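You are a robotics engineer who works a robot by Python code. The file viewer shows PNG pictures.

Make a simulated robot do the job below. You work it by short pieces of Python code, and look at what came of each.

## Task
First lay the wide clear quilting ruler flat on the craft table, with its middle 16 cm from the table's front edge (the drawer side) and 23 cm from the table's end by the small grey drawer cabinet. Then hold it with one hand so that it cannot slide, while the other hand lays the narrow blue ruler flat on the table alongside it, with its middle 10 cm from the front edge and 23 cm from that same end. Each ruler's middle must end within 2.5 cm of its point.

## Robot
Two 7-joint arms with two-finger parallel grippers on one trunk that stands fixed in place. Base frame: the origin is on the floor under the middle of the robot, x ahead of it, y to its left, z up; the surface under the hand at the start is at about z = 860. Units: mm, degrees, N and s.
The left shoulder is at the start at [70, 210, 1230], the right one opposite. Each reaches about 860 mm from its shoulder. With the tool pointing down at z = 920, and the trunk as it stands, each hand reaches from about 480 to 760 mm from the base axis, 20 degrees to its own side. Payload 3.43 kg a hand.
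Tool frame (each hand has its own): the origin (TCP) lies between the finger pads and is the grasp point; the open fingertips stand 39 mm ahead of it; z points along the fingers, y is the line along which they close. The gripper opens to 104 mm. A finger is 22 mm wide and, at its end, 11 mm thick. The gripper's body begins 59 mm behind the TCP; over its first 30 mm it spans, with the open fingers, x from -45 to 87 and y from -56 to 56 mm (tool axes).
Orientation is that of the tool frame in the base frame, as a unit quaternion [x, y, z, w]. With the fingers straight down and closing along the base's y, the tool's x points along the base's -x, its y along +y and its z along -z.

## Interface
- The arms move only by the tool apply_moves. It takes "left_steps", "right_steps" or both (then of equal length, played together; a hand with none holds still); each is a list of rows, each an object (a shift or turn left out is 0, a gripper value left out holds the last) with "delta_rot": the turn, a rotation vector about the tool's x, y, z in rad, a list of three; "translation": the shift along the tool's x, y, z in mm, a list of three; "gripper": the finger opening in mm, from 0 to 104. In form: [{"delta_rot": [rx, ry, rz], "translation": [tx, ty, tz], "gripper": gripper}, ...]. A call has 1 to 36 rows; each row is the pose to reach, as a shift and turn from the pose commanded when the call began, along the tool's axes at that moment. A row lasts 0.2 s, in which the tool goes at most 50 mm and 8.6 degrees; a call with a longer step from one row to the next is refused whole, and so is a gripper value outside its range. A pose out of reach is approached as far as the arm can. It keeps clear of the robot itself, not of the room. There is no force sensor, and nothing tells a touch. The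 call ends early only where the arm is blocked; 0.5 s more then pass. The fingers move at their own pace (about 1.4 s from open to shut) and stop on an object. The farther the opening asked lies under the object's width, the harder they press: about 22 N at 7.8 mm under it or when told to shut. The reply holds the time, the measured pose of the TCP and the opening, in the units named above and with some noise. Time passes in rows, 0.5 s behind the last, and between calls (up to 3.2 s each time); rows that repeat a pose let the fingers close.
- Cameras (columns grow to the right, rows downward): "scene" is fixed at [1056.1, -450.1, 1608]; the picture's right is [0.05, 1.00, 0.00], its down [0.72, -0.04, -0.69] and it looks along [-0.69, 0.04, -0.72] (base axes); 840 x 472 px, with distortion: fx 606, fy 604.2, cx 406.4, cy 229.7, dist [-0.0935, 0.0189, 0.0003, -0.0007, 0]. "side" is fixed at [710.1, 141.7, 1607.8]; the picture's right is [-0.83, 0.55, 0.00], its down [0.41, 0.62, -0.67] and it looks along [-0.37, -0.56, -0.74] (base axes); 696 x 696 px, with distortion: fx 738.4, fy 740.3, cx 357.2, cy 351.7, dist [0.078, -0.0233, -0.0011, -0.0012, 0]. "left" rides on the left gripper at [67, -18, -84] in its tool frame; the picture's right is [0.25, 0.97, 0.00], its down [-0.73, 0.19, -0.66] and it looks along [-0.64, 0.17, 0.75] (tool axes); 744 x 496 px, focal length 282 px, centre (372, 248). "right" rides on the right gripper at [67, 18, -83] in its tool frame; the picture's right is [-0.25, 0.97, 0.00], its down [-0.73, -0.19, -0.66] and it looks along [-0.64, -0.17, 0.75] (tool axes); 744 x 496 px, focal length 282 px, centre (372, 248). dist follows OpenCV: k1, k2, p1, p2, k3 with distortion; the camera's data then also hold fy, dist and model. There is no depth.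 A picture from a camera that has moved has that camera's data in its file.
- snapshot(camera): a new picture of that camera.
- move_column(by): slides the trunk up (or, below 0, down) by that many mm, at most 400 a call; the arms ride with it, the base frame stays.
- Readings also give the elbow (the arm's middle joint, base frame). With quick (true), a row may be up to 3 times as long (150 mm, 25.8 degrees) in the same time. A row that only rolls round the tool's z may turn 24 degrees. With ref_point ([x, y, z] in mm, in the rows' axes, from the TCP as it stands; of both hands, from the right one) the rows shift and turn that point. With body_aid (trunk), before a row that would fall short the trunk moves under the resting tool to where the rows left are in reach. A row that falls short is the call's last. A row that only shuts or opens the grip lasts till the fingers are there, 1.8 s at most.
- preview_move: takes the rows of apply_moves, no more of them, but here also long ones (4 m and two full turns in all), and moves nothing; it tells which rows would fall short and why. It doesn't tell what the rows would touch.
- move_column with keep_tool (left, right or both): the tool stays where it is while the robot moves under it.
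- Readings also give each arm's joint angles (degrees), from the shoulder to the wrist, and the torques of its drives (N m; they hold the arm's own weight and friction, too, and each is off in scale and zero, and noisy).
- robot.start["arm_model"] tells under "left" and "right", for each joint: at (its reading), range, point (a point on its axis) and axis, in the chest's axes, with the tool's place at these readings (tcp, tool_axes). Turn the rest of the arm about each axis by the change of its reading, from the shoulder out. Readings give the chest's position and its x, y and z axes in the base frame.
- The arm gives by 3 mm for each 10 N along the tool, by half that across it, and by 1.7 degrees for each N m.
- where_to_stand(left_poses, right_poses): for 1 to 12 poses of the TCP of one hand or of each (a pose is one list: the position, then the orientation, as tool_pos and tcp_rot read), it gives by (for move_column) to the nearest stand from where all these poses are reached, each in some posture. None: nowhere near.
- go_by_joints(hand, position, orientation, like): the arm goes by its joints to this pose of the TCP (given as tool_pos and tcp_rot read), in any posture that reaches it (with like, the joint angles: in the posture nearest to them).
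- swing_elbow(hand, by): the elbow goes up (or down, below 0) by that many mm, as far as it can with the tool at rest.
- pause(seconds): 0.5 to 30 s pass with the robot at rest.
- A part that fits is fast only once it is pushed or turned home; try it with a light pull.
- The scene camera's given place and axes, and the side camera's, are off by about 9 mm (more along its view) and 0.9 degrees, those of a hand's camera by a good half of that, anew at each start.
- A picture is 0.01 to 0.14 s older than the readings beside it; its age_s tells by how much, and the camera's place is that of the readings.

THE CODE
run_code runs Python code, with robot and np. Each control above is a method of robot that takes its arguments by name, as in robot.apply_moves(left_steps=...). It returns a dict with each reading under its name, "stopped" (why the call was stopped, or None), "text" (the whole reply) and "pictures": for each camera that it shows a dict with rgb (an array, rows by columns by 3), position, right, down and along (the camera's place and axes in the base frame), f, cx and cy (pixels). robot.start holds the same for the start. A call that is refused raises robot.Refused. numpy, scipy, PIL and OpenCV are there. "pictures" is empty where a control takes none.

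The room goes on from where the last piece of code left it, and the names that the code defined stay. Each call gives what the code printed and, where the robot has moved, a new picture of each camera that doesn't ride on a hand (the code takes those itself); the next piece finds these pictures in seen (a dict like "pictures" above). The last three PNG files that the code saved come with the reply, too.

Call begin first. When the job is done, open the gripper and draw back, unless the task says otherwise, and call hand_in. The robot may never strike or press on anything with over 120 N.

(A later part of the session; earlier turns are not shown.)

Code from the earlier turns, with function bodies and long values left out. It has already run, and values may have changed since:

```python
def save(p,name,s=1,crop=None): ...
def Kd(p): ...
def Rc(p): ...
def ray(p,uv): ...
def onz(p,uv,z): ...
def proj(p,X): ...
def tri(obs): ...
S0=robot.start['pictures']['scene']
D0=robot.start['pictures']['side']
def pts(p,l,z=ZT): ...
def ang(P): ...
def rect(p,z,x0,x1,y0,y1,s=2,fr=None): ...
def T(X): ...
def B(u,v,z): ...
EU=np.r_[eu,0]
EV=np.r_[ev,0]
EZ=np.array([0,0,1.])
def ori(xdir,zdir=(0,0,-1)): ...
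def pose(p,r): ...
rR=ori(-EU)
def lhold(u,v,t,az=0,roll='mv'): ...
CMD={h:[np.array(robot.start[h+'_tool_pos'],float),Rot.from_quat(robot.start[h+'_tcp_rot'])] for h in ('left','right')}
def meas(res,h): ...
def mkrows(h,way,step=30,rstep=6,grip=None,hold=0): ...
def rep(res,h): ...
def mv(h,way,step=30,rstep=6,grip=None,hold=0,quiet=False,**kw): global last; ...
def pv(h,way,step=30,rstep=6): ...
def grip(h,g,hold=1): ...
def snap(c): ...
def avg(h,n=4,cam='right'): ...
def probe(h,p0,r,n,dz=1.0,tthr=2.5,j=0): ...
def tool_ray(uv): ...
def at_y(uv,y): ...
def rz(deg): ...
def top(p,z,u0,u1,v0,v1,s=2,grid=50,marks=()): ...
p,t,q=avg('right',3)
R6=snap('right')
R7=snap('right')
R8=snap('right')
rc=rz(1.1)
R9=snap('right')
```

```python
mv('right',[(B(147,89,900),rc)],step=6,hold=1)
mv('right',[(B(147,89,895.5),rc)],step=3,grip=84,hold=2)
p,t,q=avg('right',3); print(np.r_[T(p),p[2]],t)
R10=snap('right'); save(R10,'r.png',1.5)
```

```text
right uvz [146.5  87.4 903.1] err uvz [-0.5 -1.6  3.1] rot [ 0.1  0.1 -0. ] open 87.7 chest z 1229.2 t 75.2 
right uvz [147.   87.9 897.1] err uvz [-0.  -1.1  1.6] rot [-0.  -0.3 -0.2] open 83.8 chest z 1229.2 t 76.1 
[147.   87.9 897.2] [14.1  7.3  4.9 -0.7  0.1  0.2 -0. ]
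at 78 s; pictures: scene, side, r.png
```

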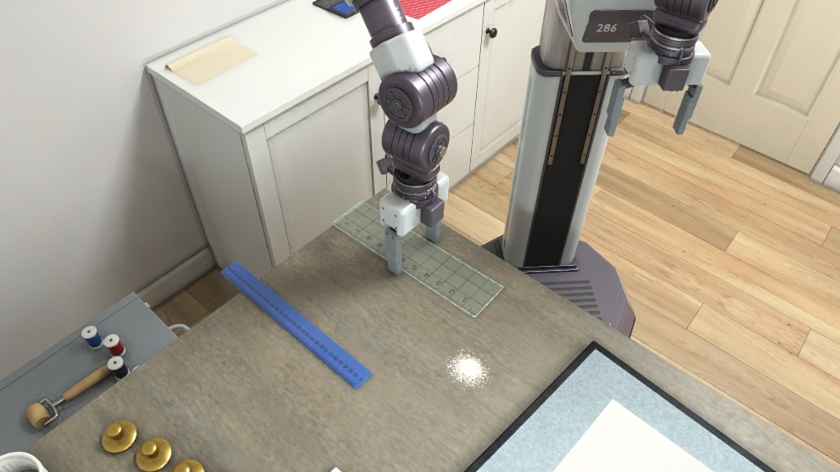

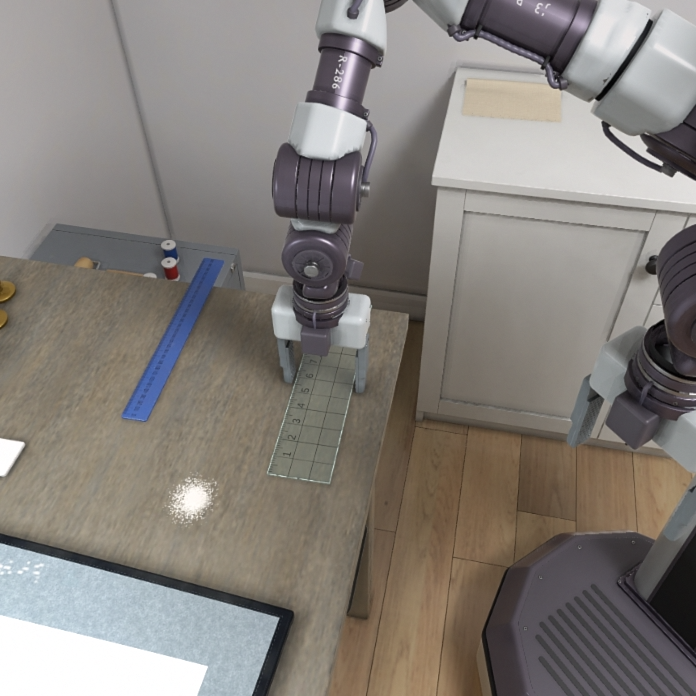

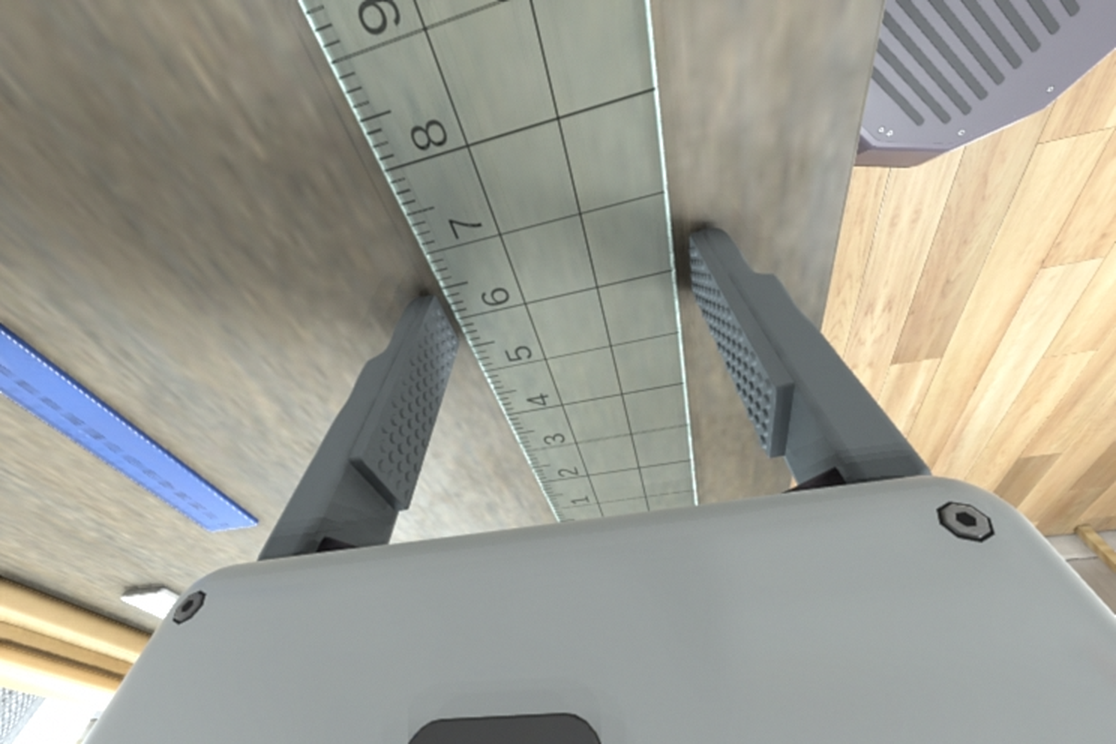

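```python
mv('right',[(B(147,89.5,893),rc)],hold=1)
mv('right',[(B(147,89.5,891.3),rc)],grip=60,hold=4)
p,t,q=avg('right',2); print(np.r_[T(p),p[2]],t)
R11=snap('right'); save(R11,'r0.png',1.5)
mv('right',[(B(147,89.5,912),rc)],step=4,hold=2)
R12=snap('right'); save(R12,'r.png',1.5)
```

```text
right uvz [145.6  87.4 896. ] err uvz [-1.4 -2.1  3. ] rot [-0.  -0.3 -0.1] open 83.8 chest z 1229.3 t 78.1 
right uvz [147.   87.4 894.4] err uvz [-0.  -2.1  3.1] rot [-0.1 -0.1 -0. ] open 75.9 chest z 1229.2 t 79.2 
[147.1  87.3 894.4] [12.7  7.2  4.4 -0.1  0.1  0.4 -0. ]
right uvz [146.9  86.  912.9] err uvz [-0.1 -3.5  0.9] rot [ 0.  -0.1 -0.1] open 75.9 chest z 1229.2 t 81.9
at 82 s; pictures: scene, side, r0.png, r.png
```

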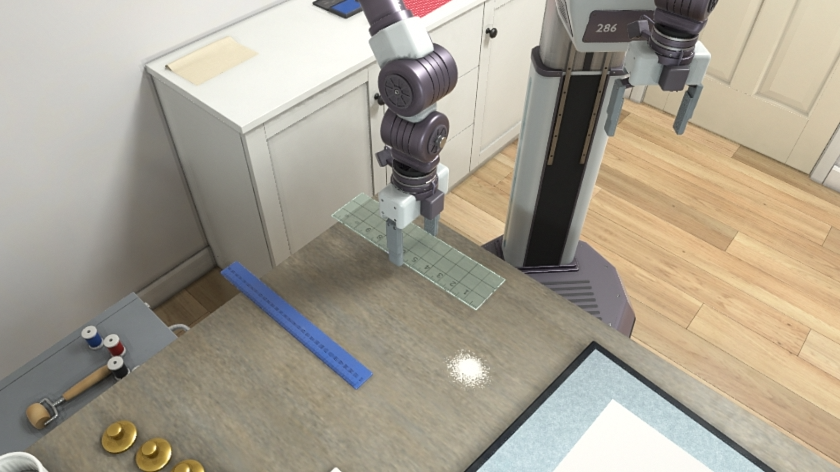

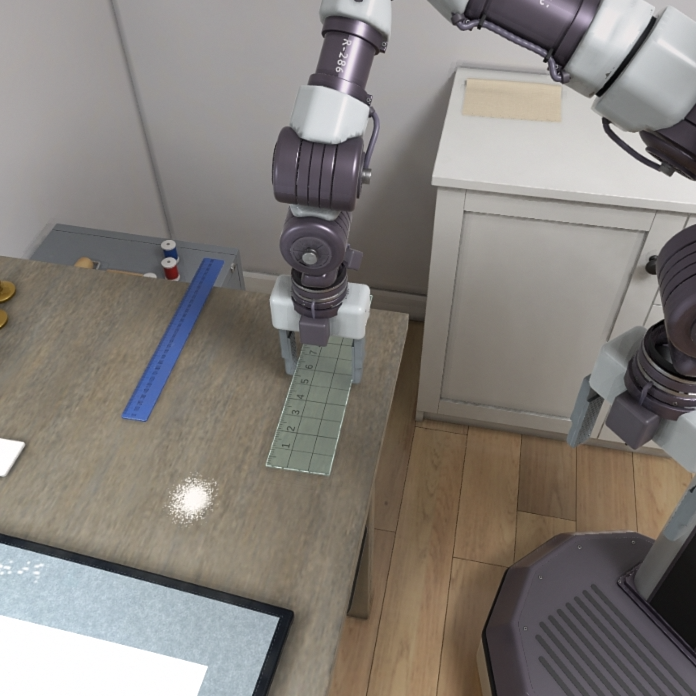

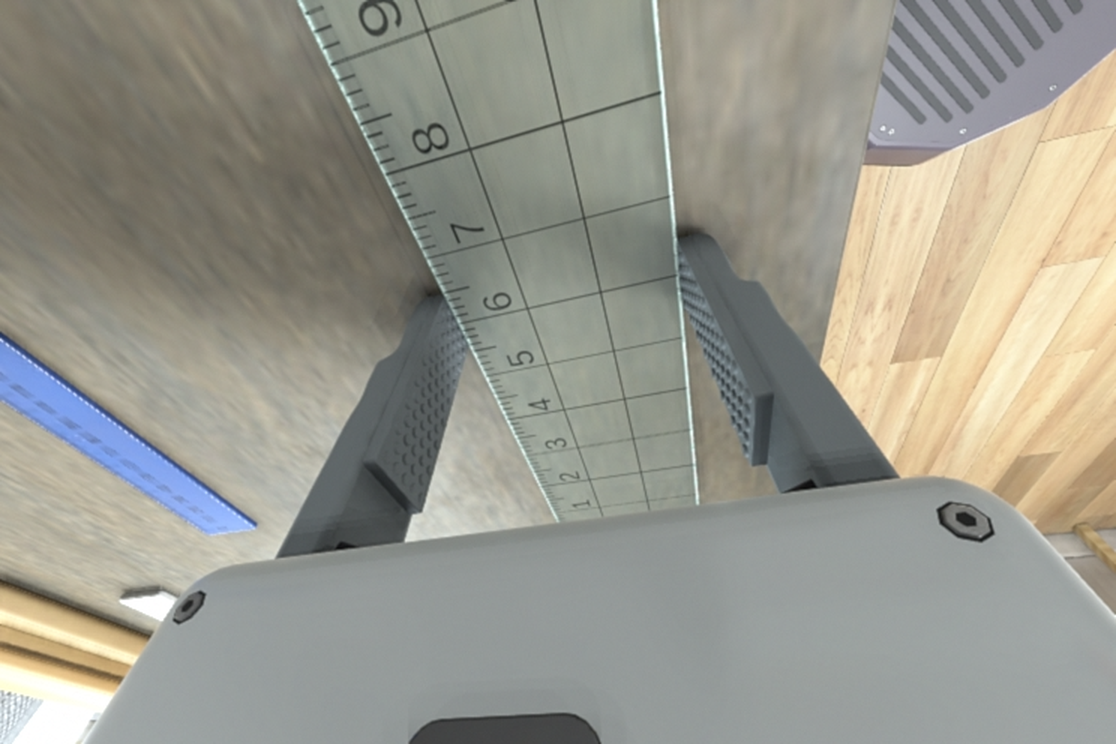

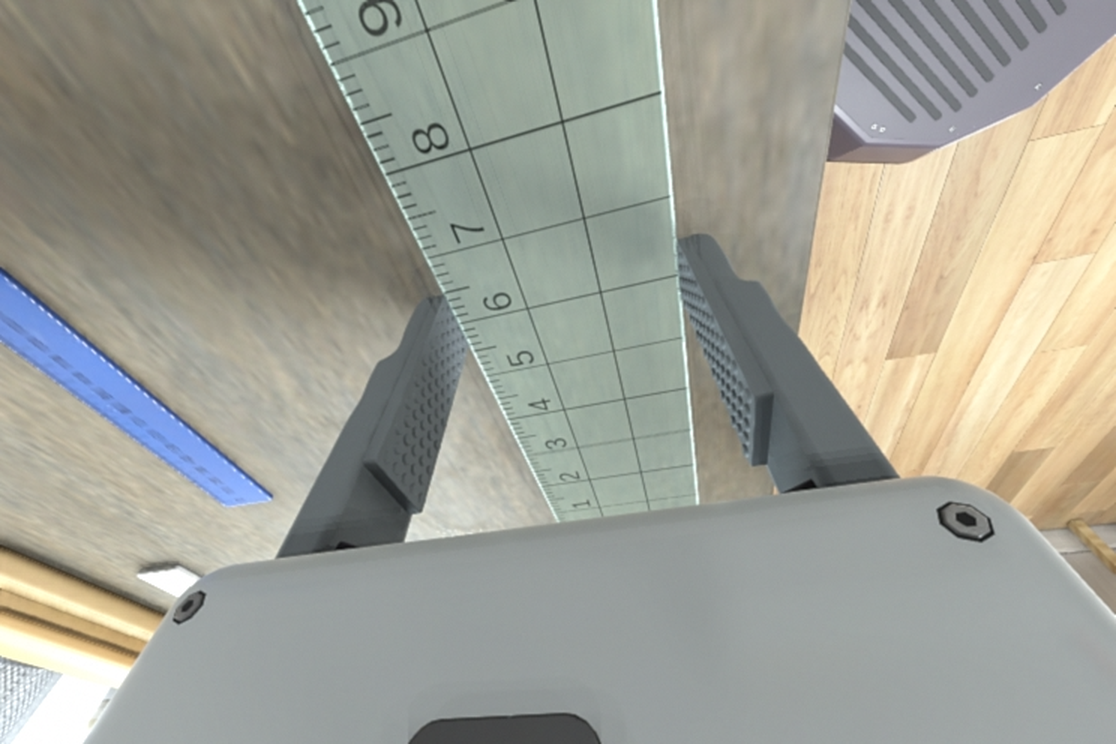

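```python
mv('right',[(B(231,167,912),rR)],step=12,hold=2)
R13=snap('right'); save(R13,'r0.png',1.5)
mv('right',[(B(231,167,898),rR)],step=4,hold=2)
p,t,q=avg('right',2); print(np.r_[T(p),p[2]],t)
R14=snap('right'); top(R14,866,100,420,-20,240,3).save('t1.png')
```

```text
right uvz [231.1 165.7 913.6] err uvz [ 0.1 -1.3  1.6] rot [-0.1  0.2  0.1] open 75.9 chest z 1230.3 t 84.5 
right uvz [230.8 164.7 899.9] err uvz [-0.2 -2.3  1.9] rot [-0.1  0.2  0.1] open 75.9 chest z 1230.3 t 85.8 
[230.5 164.7 900. ] [19.1  5.1  4.9 -2.3  0.   0.1  0. ]
at 87 s; pictures: scene, side, r0.png, t1.png
```

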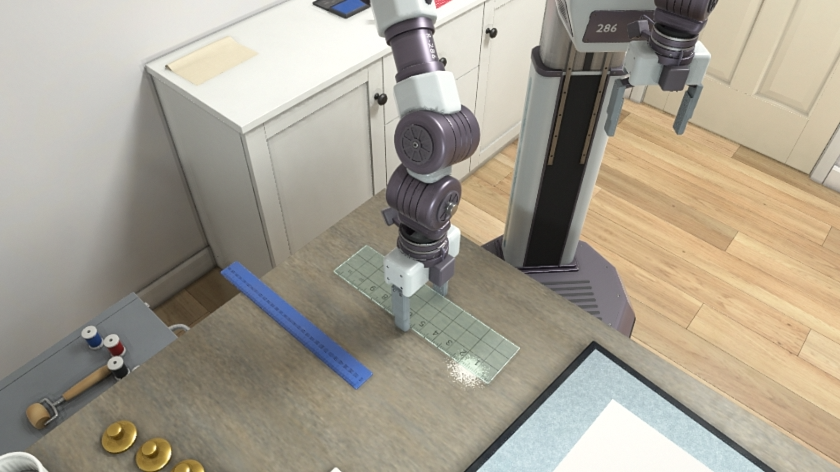

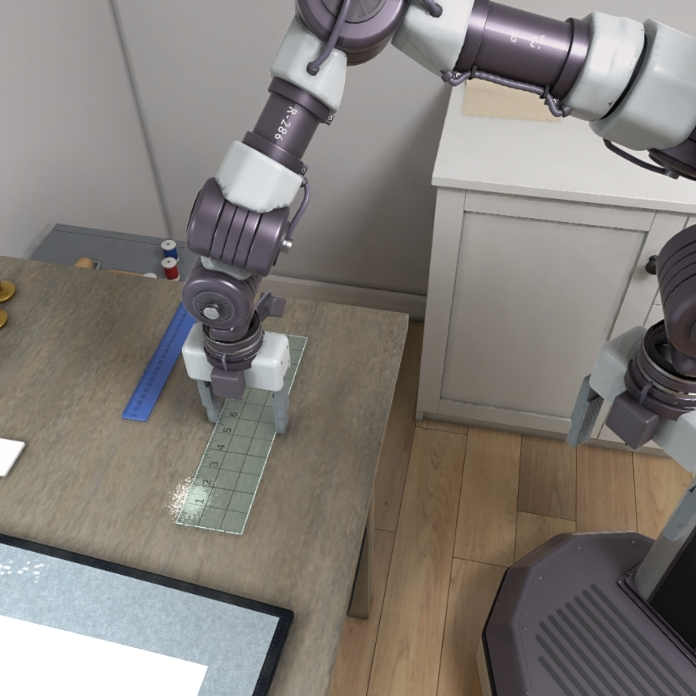

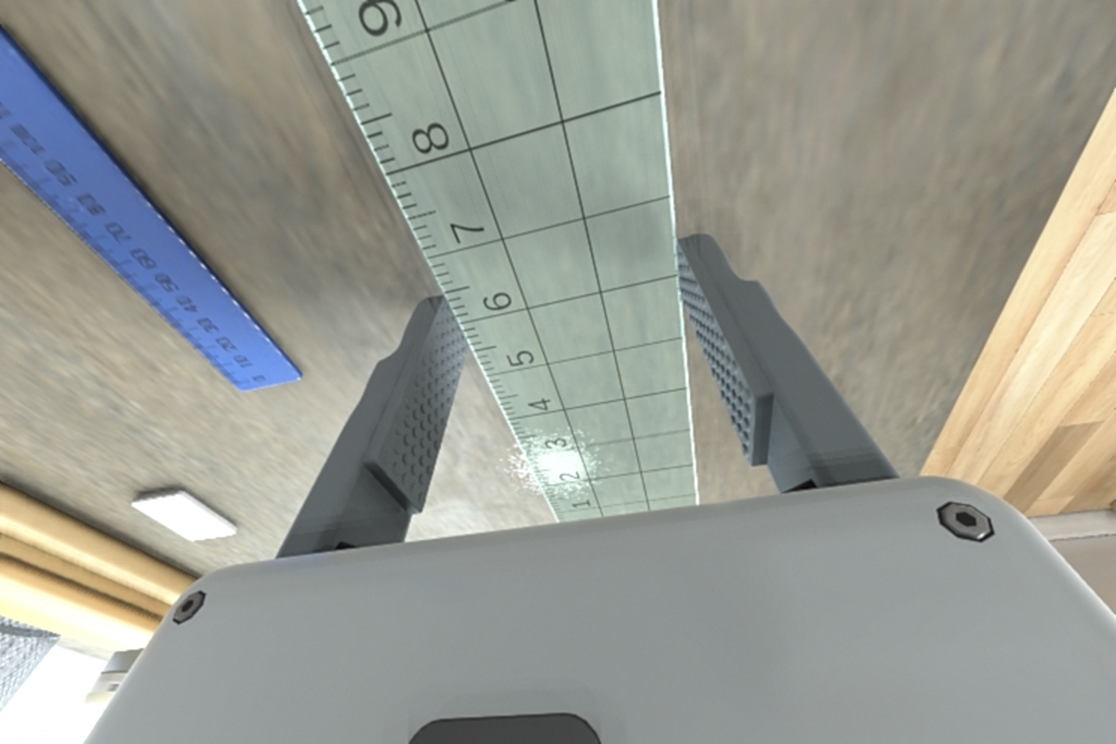

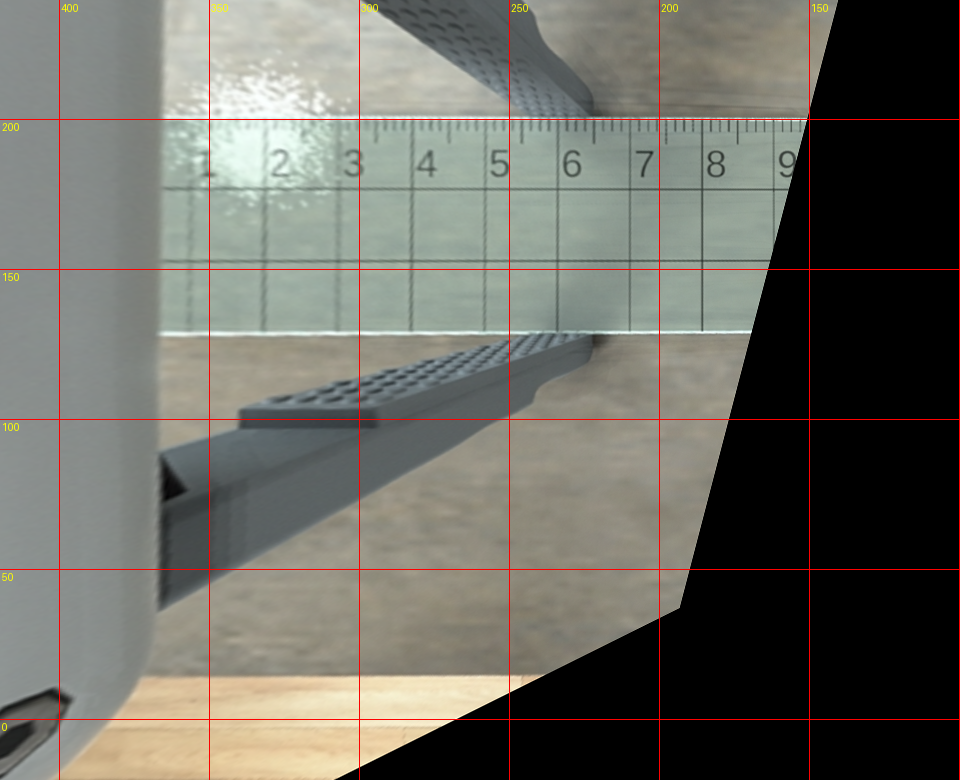

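```python
mv('right',[(B(231,167,892.3),rR)],step=2,hold=2)
p,t,q=avg('right',2); print(np.r_[T(p),p[2]],t)
mv('right',[(B(231,167,893.6),rR)],grip=85,hold=3)
mv('right',[(B(231,167,935),rR)],step=8,hold=1)
mv('right',[(B(110,150,1020),rR)],hold=2)
R15=snap('right'); top(R15,860,-20,420,-20,340,2.5).save('t1.png'); save(R15,'r.png',1.5)
```

```text
right uvz [229.9 165.  893.6] err uvz [-1.1 -2.   1.3] rot [-0.1 -0.   0.1] open 75.9 chest z 1230.4 t 87.9 
[229.9 165.  893.6] [18.2  4.5  4.6 -2.3  0.1  0.1  0. ]
right uvz [231.5 165.  896.3] err uvz [ 0.5 -2.   2.7] rot [0.  0.  0.1] open 83.8 chest z 1230.3 t 89.8 
right uvz [231.8 164.9 936.9] err uvz [ 0.8 -2.1  1.9] rot [0.  0.  0.1] open 84.4 chest z 1230.3 t 91.4 
right uvz [ 109.4  147.5 1021.9] err uvz [-0.6 -2.5  1.9] rot [0.  0.  0.1] open 84.4 chest z 1230.7 t 93.3
at 93 s; pictures: scene, side, t1.png, r.png
```

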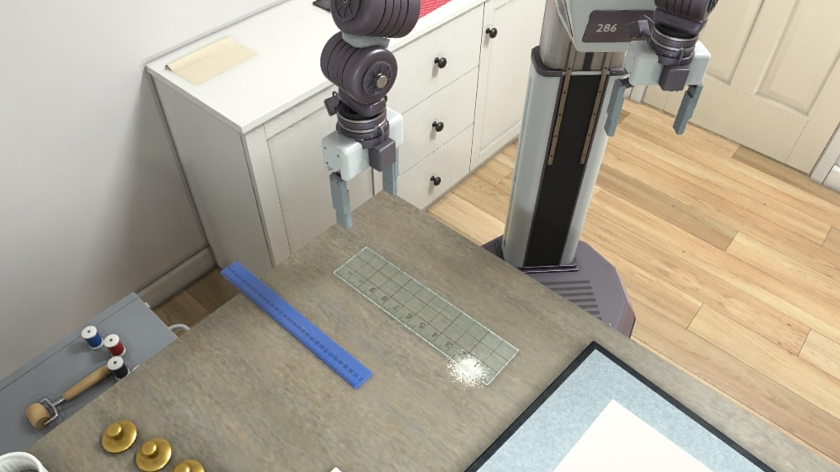

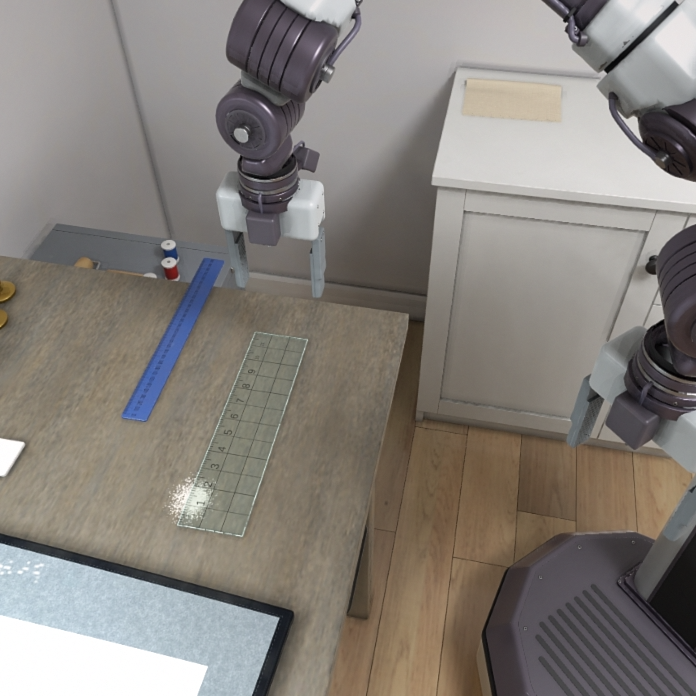

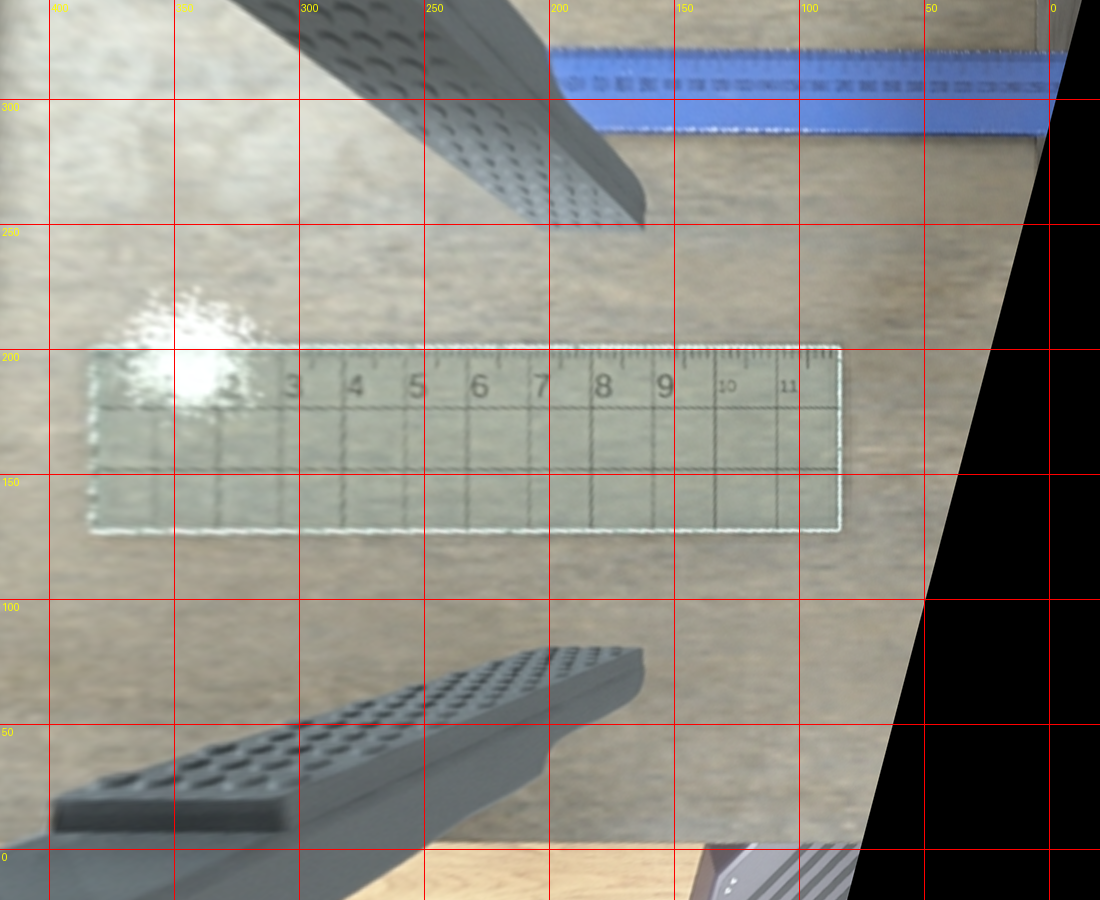

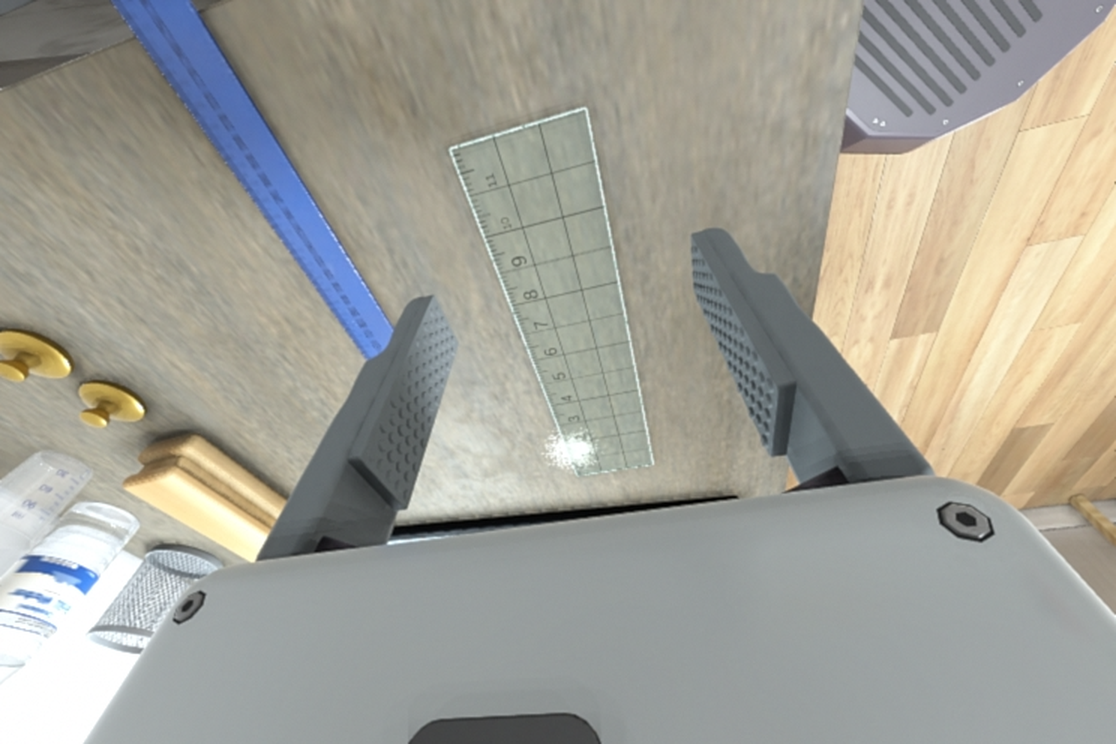

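```python
print('pad corner',T(onz(S0,(595,342),868)),T(onz(D0,(293,611),868)))
res=robot.move_column(by=-140,keep_tool='both'); print(res['text'])
for h in ('left','right'): rep(res,h)
def lpose(u,v,z,t=42,az=-15,ahead=24):
    h=EV*np.cos(np.radians(az))+EU*np.sin(np.radians(az))
    zd=h*np.sin(np.radians(t))-EZ*np.cos(np.radians(t))
    r=ori(h,zd)
    return B(u,v,z)-r.apply([-11,0,ahead]),r     # (u,v,z): the lower edge of the fingertips
def pv1(h,way):
    p0,r0=CMD[h]
    rows=[{'translation':[float(x) for x in r0.inv().apply(np.array(p)-p0)],'delta_rot':[float(x) for x in (r0.inv()*r).as_rotvec()]} for p,r in way]
    return robot.preview_move(**{h+'_steps':rows})['text']
print(pv1('right',[(B(97,305,960),rR),(B(97,305,884),rR),(B(97,305,900),rR),(B(97,95,900),rR),(B(230,95,895),rR),(B(230,95,884),rR),(B(230,95,960),rR)]))
for t in (38,42,46):
    print(t,pv1('left',[lpose(360,-50,1020,t),lpose(360,160,920,t),lpose(360,160,858,t)]))
```

```text
pad corner [454.8  39. ] [453.7  47.4]
clock: 96.1
left_tool_pos: [307.7, -28.4, 1066.6]
left_tcp_rot: [-0.001, 1.0, 0.001, -0.003]
left_opening: 104.1
left_joint angles: [136.9, 6.3, -85.6, 118.9, -70.8, 44.4, -147.5]
left_joint torques: [10.84, 4.84, 5.89, -4.64, -0.01, 0.07, -0.08]
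left_elbow: [311.4, 219.8, 1349.1]
right_tool_pos: [419.3, -471.2, 1023.7]
right_tcp_rot: [-0.384, 0.923, 0.0, 0.0]
right_opening: 84.4
right_joint angles: [-16.2, 137.6, 5.6, 99.7, -63.6, 41.3, 74.3]
right_joint torques: [10.96, 11.63, 5.65, -3.72, 0.09, 0.04, 0.04]
right_elbow: [171.9, -447.8, 1336.9]
trunk travel left (down, up): [-585.0, 355.0]
chest position: [2.9, -3.1, 1090.6]
chest axes: [[1.0, 0.0, -0.0029], [0.0, 1.0, 0.0019], [0.0029, -0.0019, 1.0]]
left uvz [ 345.  -244.  1066.6] err uvz [ 0.8 -0.3  0.1] rot [ 0.1 -0.1  0. ] open 104.1 chest z 1090.6 t 96.1 
right uvz [ 110.1  147.6 1023.7] err uvz [ 0.1 -2.4  3.7] rot [0.  0.  0.1] open 84.4 chest z 1090.6 t 96.1 
every row is in reach
38 left hand would fall short: row 2, 3 (row 2: joint 2 at its end (1 is at the shoulder); short by 6.0 mm and 0.0 degrees; no clear posture reaches the last pose from here; it does with the tool turned by [-5.0, -13.0, 7.0] degrees about the base axes; with body_aid the robot looks for a place from which the rows are in reach)
42 every row is in reach
46 every row is in reach
at 96 s; pictures: scene, side
```

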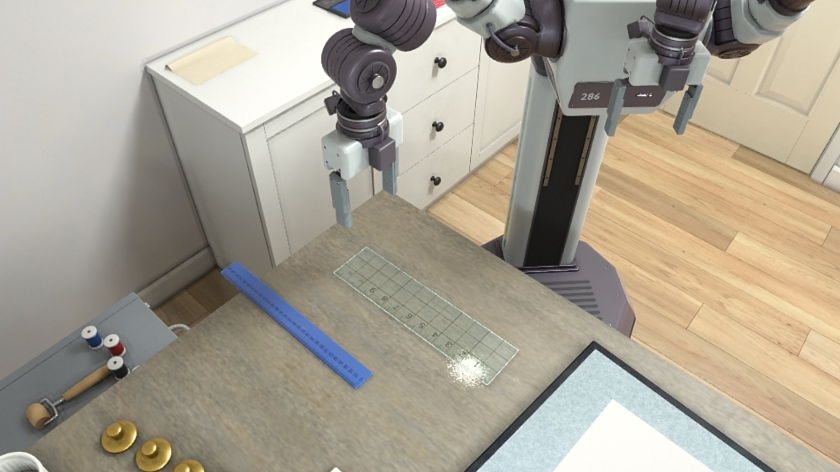

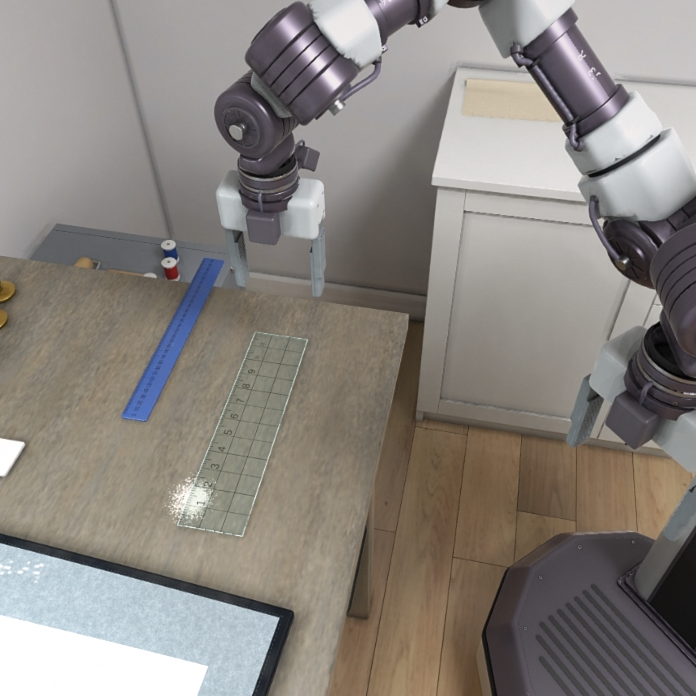

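```python
w1=lpose(365,-40,1020,45,-12,21); w2=lpose(357,152,915,45,-12,21)
print(pv1('left',[w1,w2,lpose(357,152,855,45,-12,21)]))
res=mv('left',[w1],grip=10,rstep=6.5,hold=1)
print(res['left_joint angles'],res['left_elbow'])
if not res['stopped']:
    res=mv('left',[w2],step=20,hold=2)
    print(res['text'])
L1=snap('left'); save(L1,'l.png',1.5)
R16=snap('right'); save(R16,'r.png',1.5)
```

```text
every row is in reach
left uvz [ 366.9  -48.7 1043.8] err uvz [ 0.5 -1.8  1.2] rot [-0.2 -0.   0. ] open 9.1 chest z 1090.4 t 101.4 
[113.2, 8.9, -83.4, 113.1, -61.4, -10.9, -37.8] [394.6, 236.5, 1233.5]
left uvz [359.  143.1 939.4] err uvz [ 0.6 -2.   1.8] rot [-0.1 -0.  -0.2] open 9.1 chest z 1090.4 t 104.2 
clock: 104.2
left_tool_pos: [591.8, -291.7, 939.4]
left_tcp_rot: [0.811, -0.441, 0.337, 0.183]
left_opening: 9.1
left_joint angles: [99.4, -15.8, -96.1, 59.9, -44.4, -4.3, -68.4]
left_joint torques: [18.8, 2.83, 7.35, -1.62, 1.53, -0.3, -0.06]
left_elbow: [401.4, 83.4, 1143.2]
right_tool_pos: [419.2, -470.7, 1023.3]
right_tcp_rot: [-0.384, 0.923, 0.0, 0.0]
right_opening: 84.4
right_joint angles: [-16.0, 137.5, 5.7, 100.0, -63.7, 41.2, 74.5]
right_joint torques: [11.41, 12.12, 5.57, -4.34, -0.02, 0.08, 0.01]
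right_elbow: [175.1, -449.3, 1337.7]
left joints allow a turn about the tool's z of: [100.0, -290.0]
trunk travel left (down, up): [-585.0, 355.0]
chest position: [3.8, -2.2, 1090.4]
chest axes: [[1.0, 0.0, -0.0037], [0.0, 1.0, 0.0024], [0.0037, -0.0024, 1.0]]
at 104 s; pictures: scene, side, l.png, r.png
```

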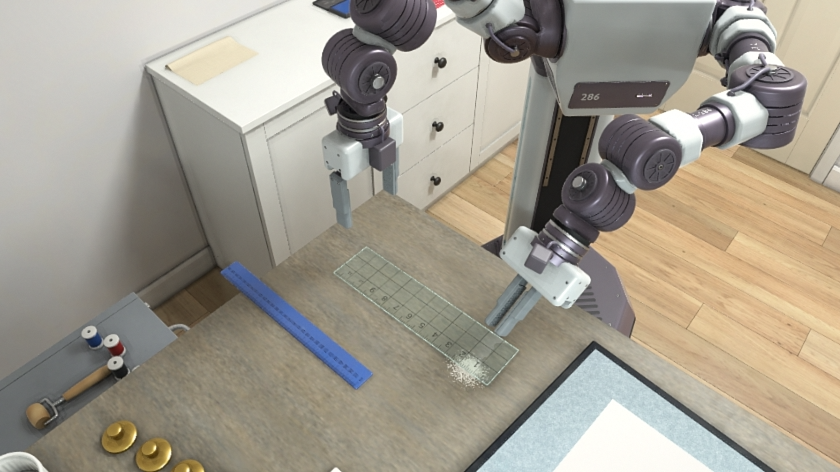

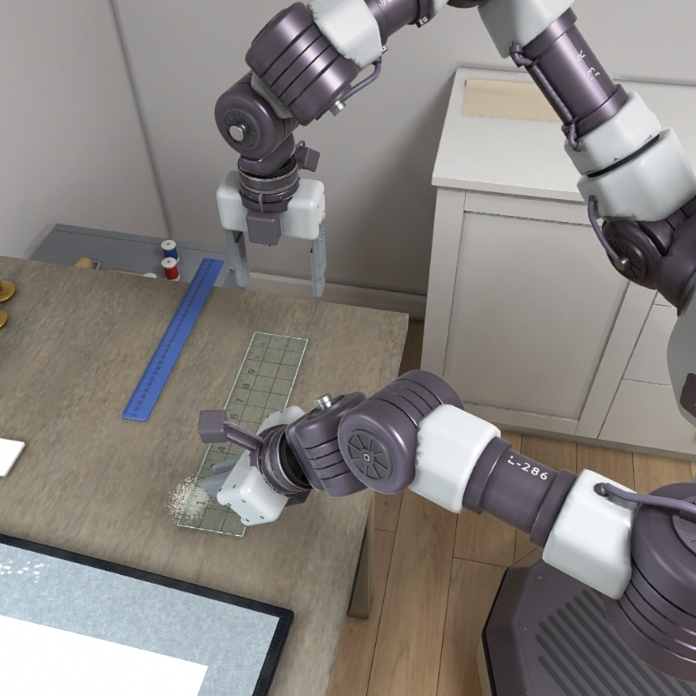

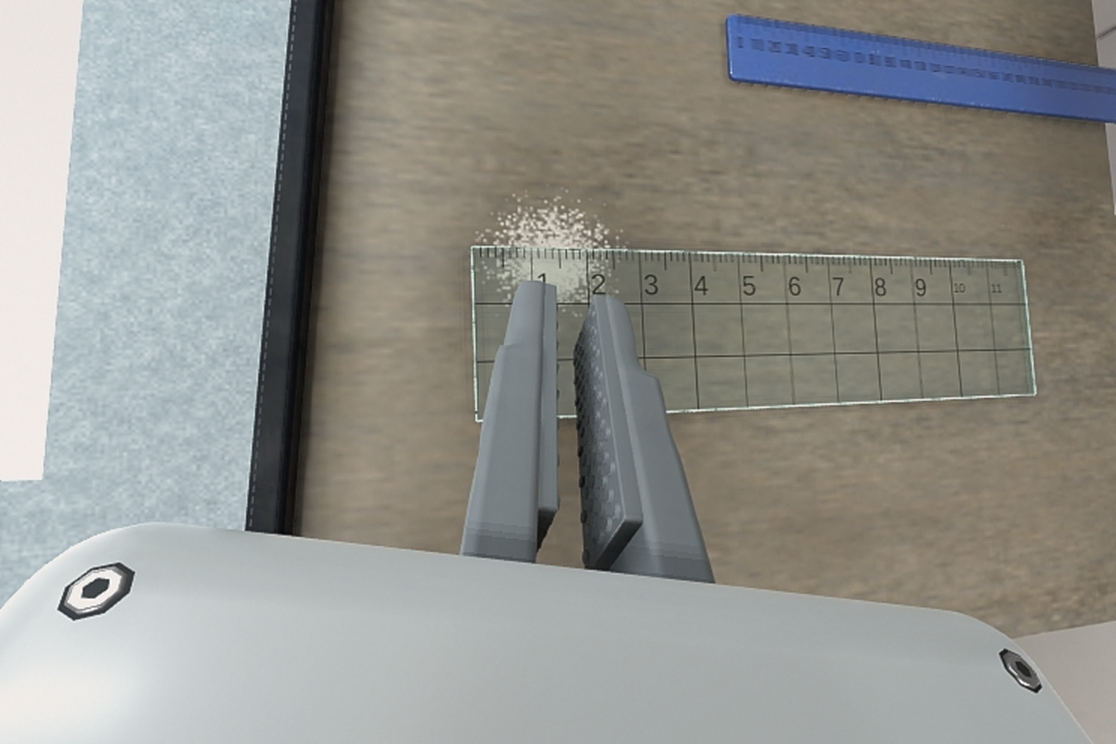

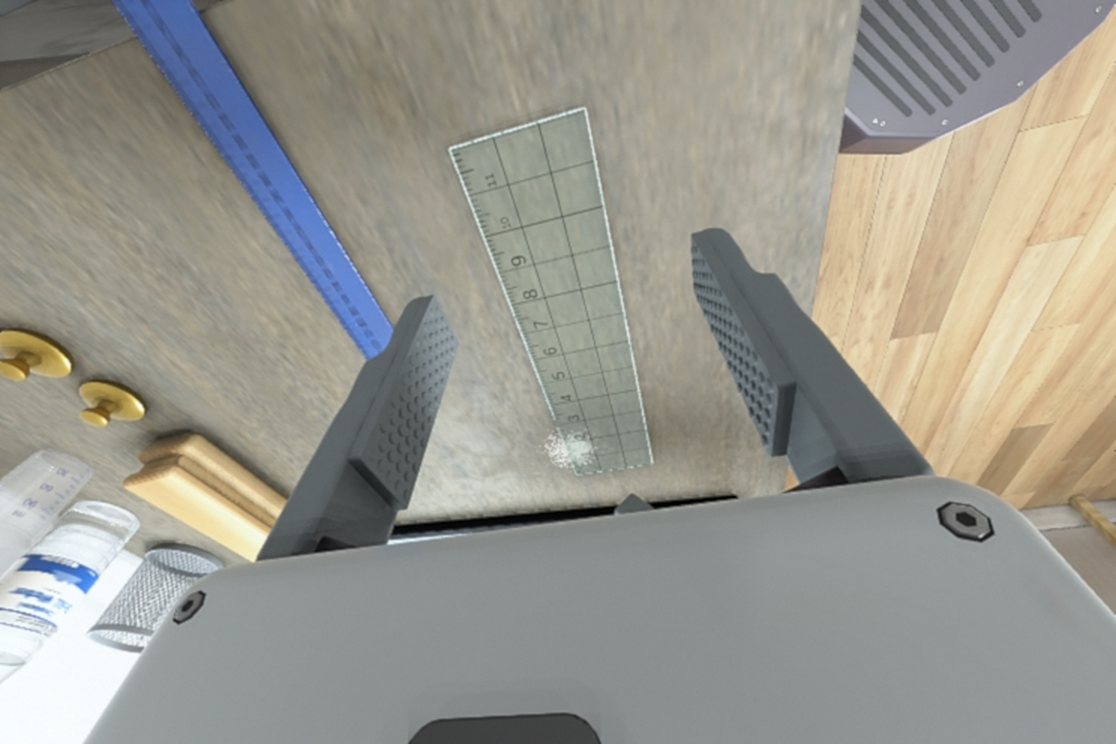

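```python
w3=lpose(352,160,872,45,-12,21)
print(pv1('left',[w3,lpose(352,160,850,45,-12,21)]))
mv('left',[w3],step=8,hold=2)
L2=snap('left'); save(L2,'l0.png',1.5)
probe('left',CMD['left'][0],CMD['left'][1],14,dz=1.5,tthr=3.0)
rep(robot.pause(seconds=0.5),'left')
L3=snap('left'); save(L3,'l.png',1.5)
```

```text
every row is in reach
left uvz [354.6 152.4 897.1] err uvz [ 1.2 -0.6  2.5] rot [-0.2  0.  -0.1] open 9.1 chest z 1090.3 t 106.1 
base 896.9 [19.39, 1.74, 7.16, -1.44, 1.45, -0.15, -0.12]
893.1 894.5 e 1.37 [-0.07, 0.08, -0.09, -0.01, 0.01, 0.0, 0.01]
891.6 893.5 e 1.87 [-0.05, 0.07, -0.11, 0.09, -0.01, -0.01, -0.01]
890.1 892.0 e 1.91 [-0.03, 0.07, -0.12, 0.04, -0.01, -0.01, 0.02]
888.6 889.9 e 1.24 [0.05, -0.12, -0.0, 0.17, 0.01, 0.01, 0.0]
887.1 888.4 e 1.27 [0.05, -0.14, -0.15, -0.05, 0.0, -0.01, -0.02]
885.6 886.9 e 1.24 [0.17, -0.33, 0.03, 0.18, 0.01, -0.02, 0.0]
884.1 886.5 e 2.37 [-1.35, -0.51, -1.0, 0.15, -0.5, 0.11, 0.02]
882.6 886.4 e 3.77 [-3.42, -0.5, -2.27, 0.39, -1.17, 0.32, 0.01]
left uvz [353.2 151.3 886.4] err uvz [-0.3 -1.8  3.8] rot [-0.5 -0.  -0.1] open 9.1 chest z 1089.3 t 124.2
at 124 s; pictures: scene, side, l0.png, l.png
```

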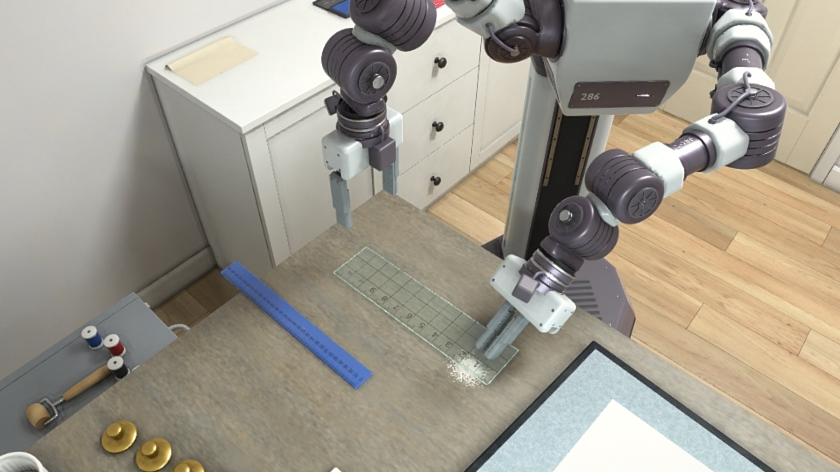

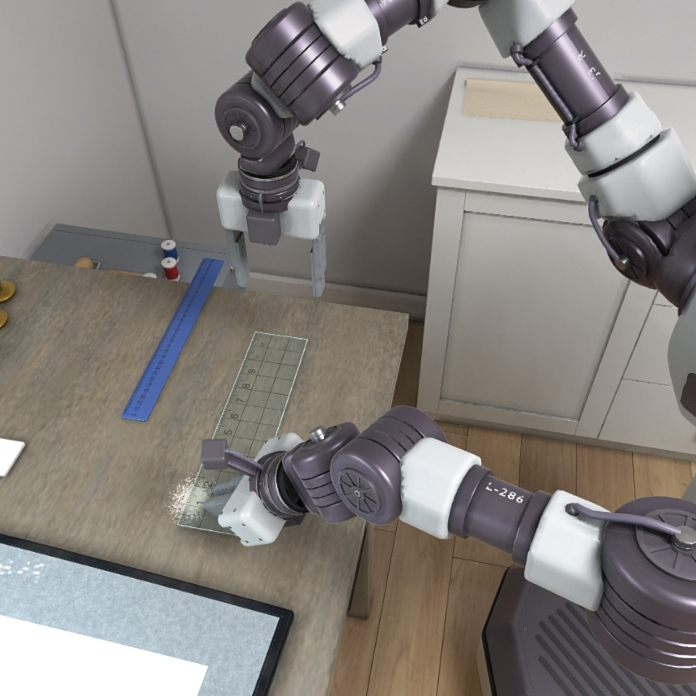

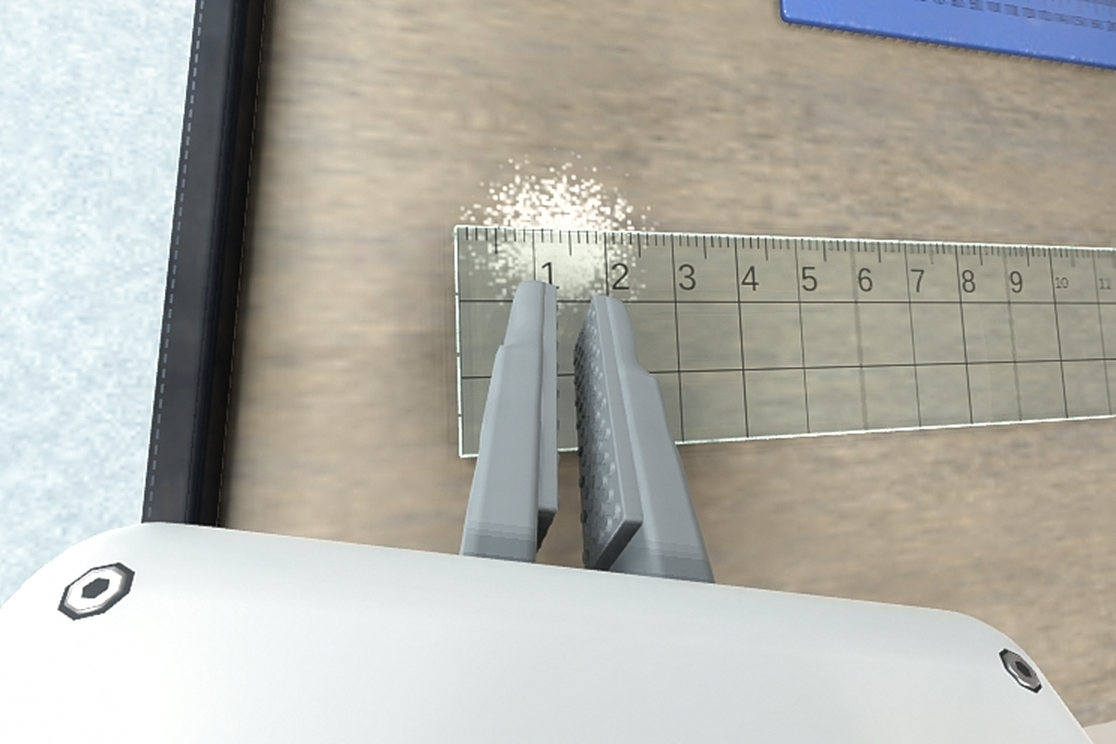

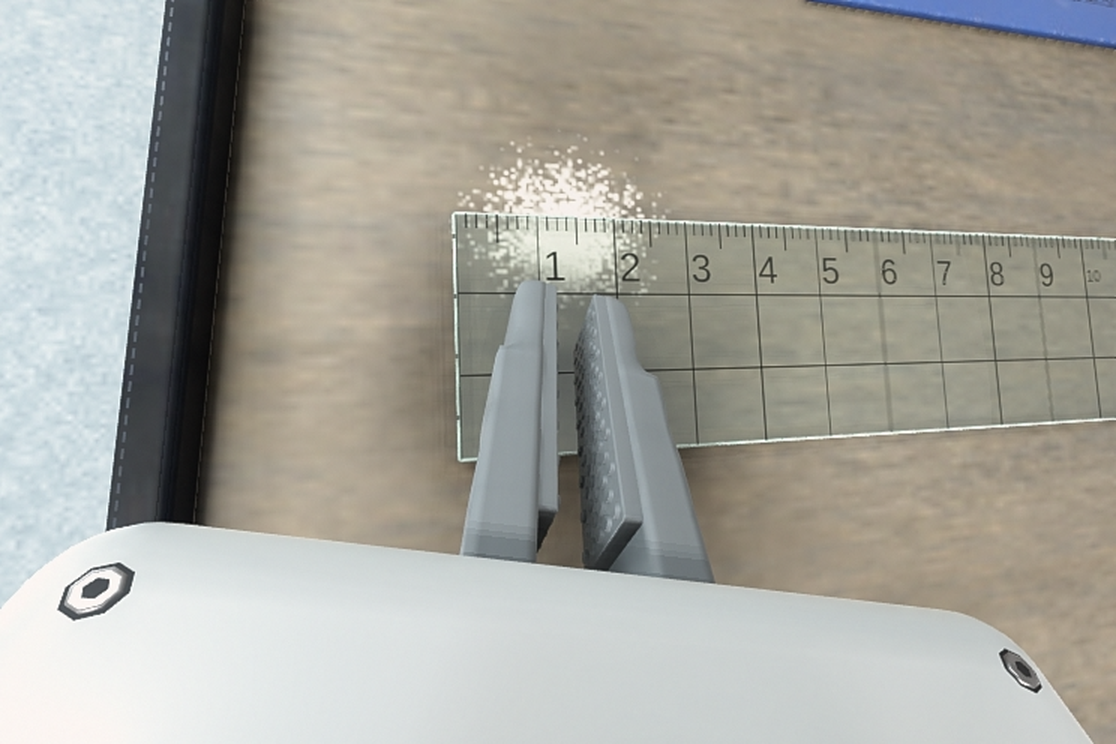

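```python
TL0=np.array([19.39, 1.74, 7.16, -1.44, 1.45, -0.15, -0.12])
mv('left',[(CMD['left'][0]-EZ*1.7,None)],hold=1)
def lchk(n=3):
    p,t,q=avg('left',n); print('LEFT',np.r_[T(p),p[2]],'dtorque',np.round(t-TL0,2).tolist(),'~N',round(-(t[0]-TL0[0])/0.53,1))
lchk()
mv('right',[(B(10,290,1000),rR)],grip=60,hold=2)
R17=snap('right'); top(R17,858,-80,300,240,380,3).save('t1.png')
mv('right',[(B(96,308,925),rR)],grip=46,hold=2)
R18=snap('right'); top(R18,858,-80,300,240,380,3).save('t2.png'); save(R18,'r.png',1.5)
lchk()
```

```text
left uvz [353.3 151.2 886.4] err uvz [-0.2 -1.9  5.5] rot [-0.5 -0.  -0.1] open 9.1 chest z 1089.3 t 124.7 
LEFT [353.3 151.3 886.4] dtorque [-4.33, -0.74, -2.63, 0.92, -1.51, 0.37, 0.02] ~N 8.2
right uvz [  11.   288.7 1002.8] err uvz [ 1.  -1.3  2.8] rot [0.  0.  0.1] open 60.4 chest z 1089.1 t 128.6 
right uvz [ 95.8 304.6 928.6] err uvz [-0.2 -3.4  3.6] rot [0.  0.  0.1] open 46.5 chest z 1089.1 t 130.6 
LEFT [353.3 151.5 886.4] dtorque [-4.15, -0.62, -2.72, 0.7, -1.5, 0.37, -0.01] ~N 7.8
at 132 s; pictures: scene, side, t1.png, t2.png, r.png
```

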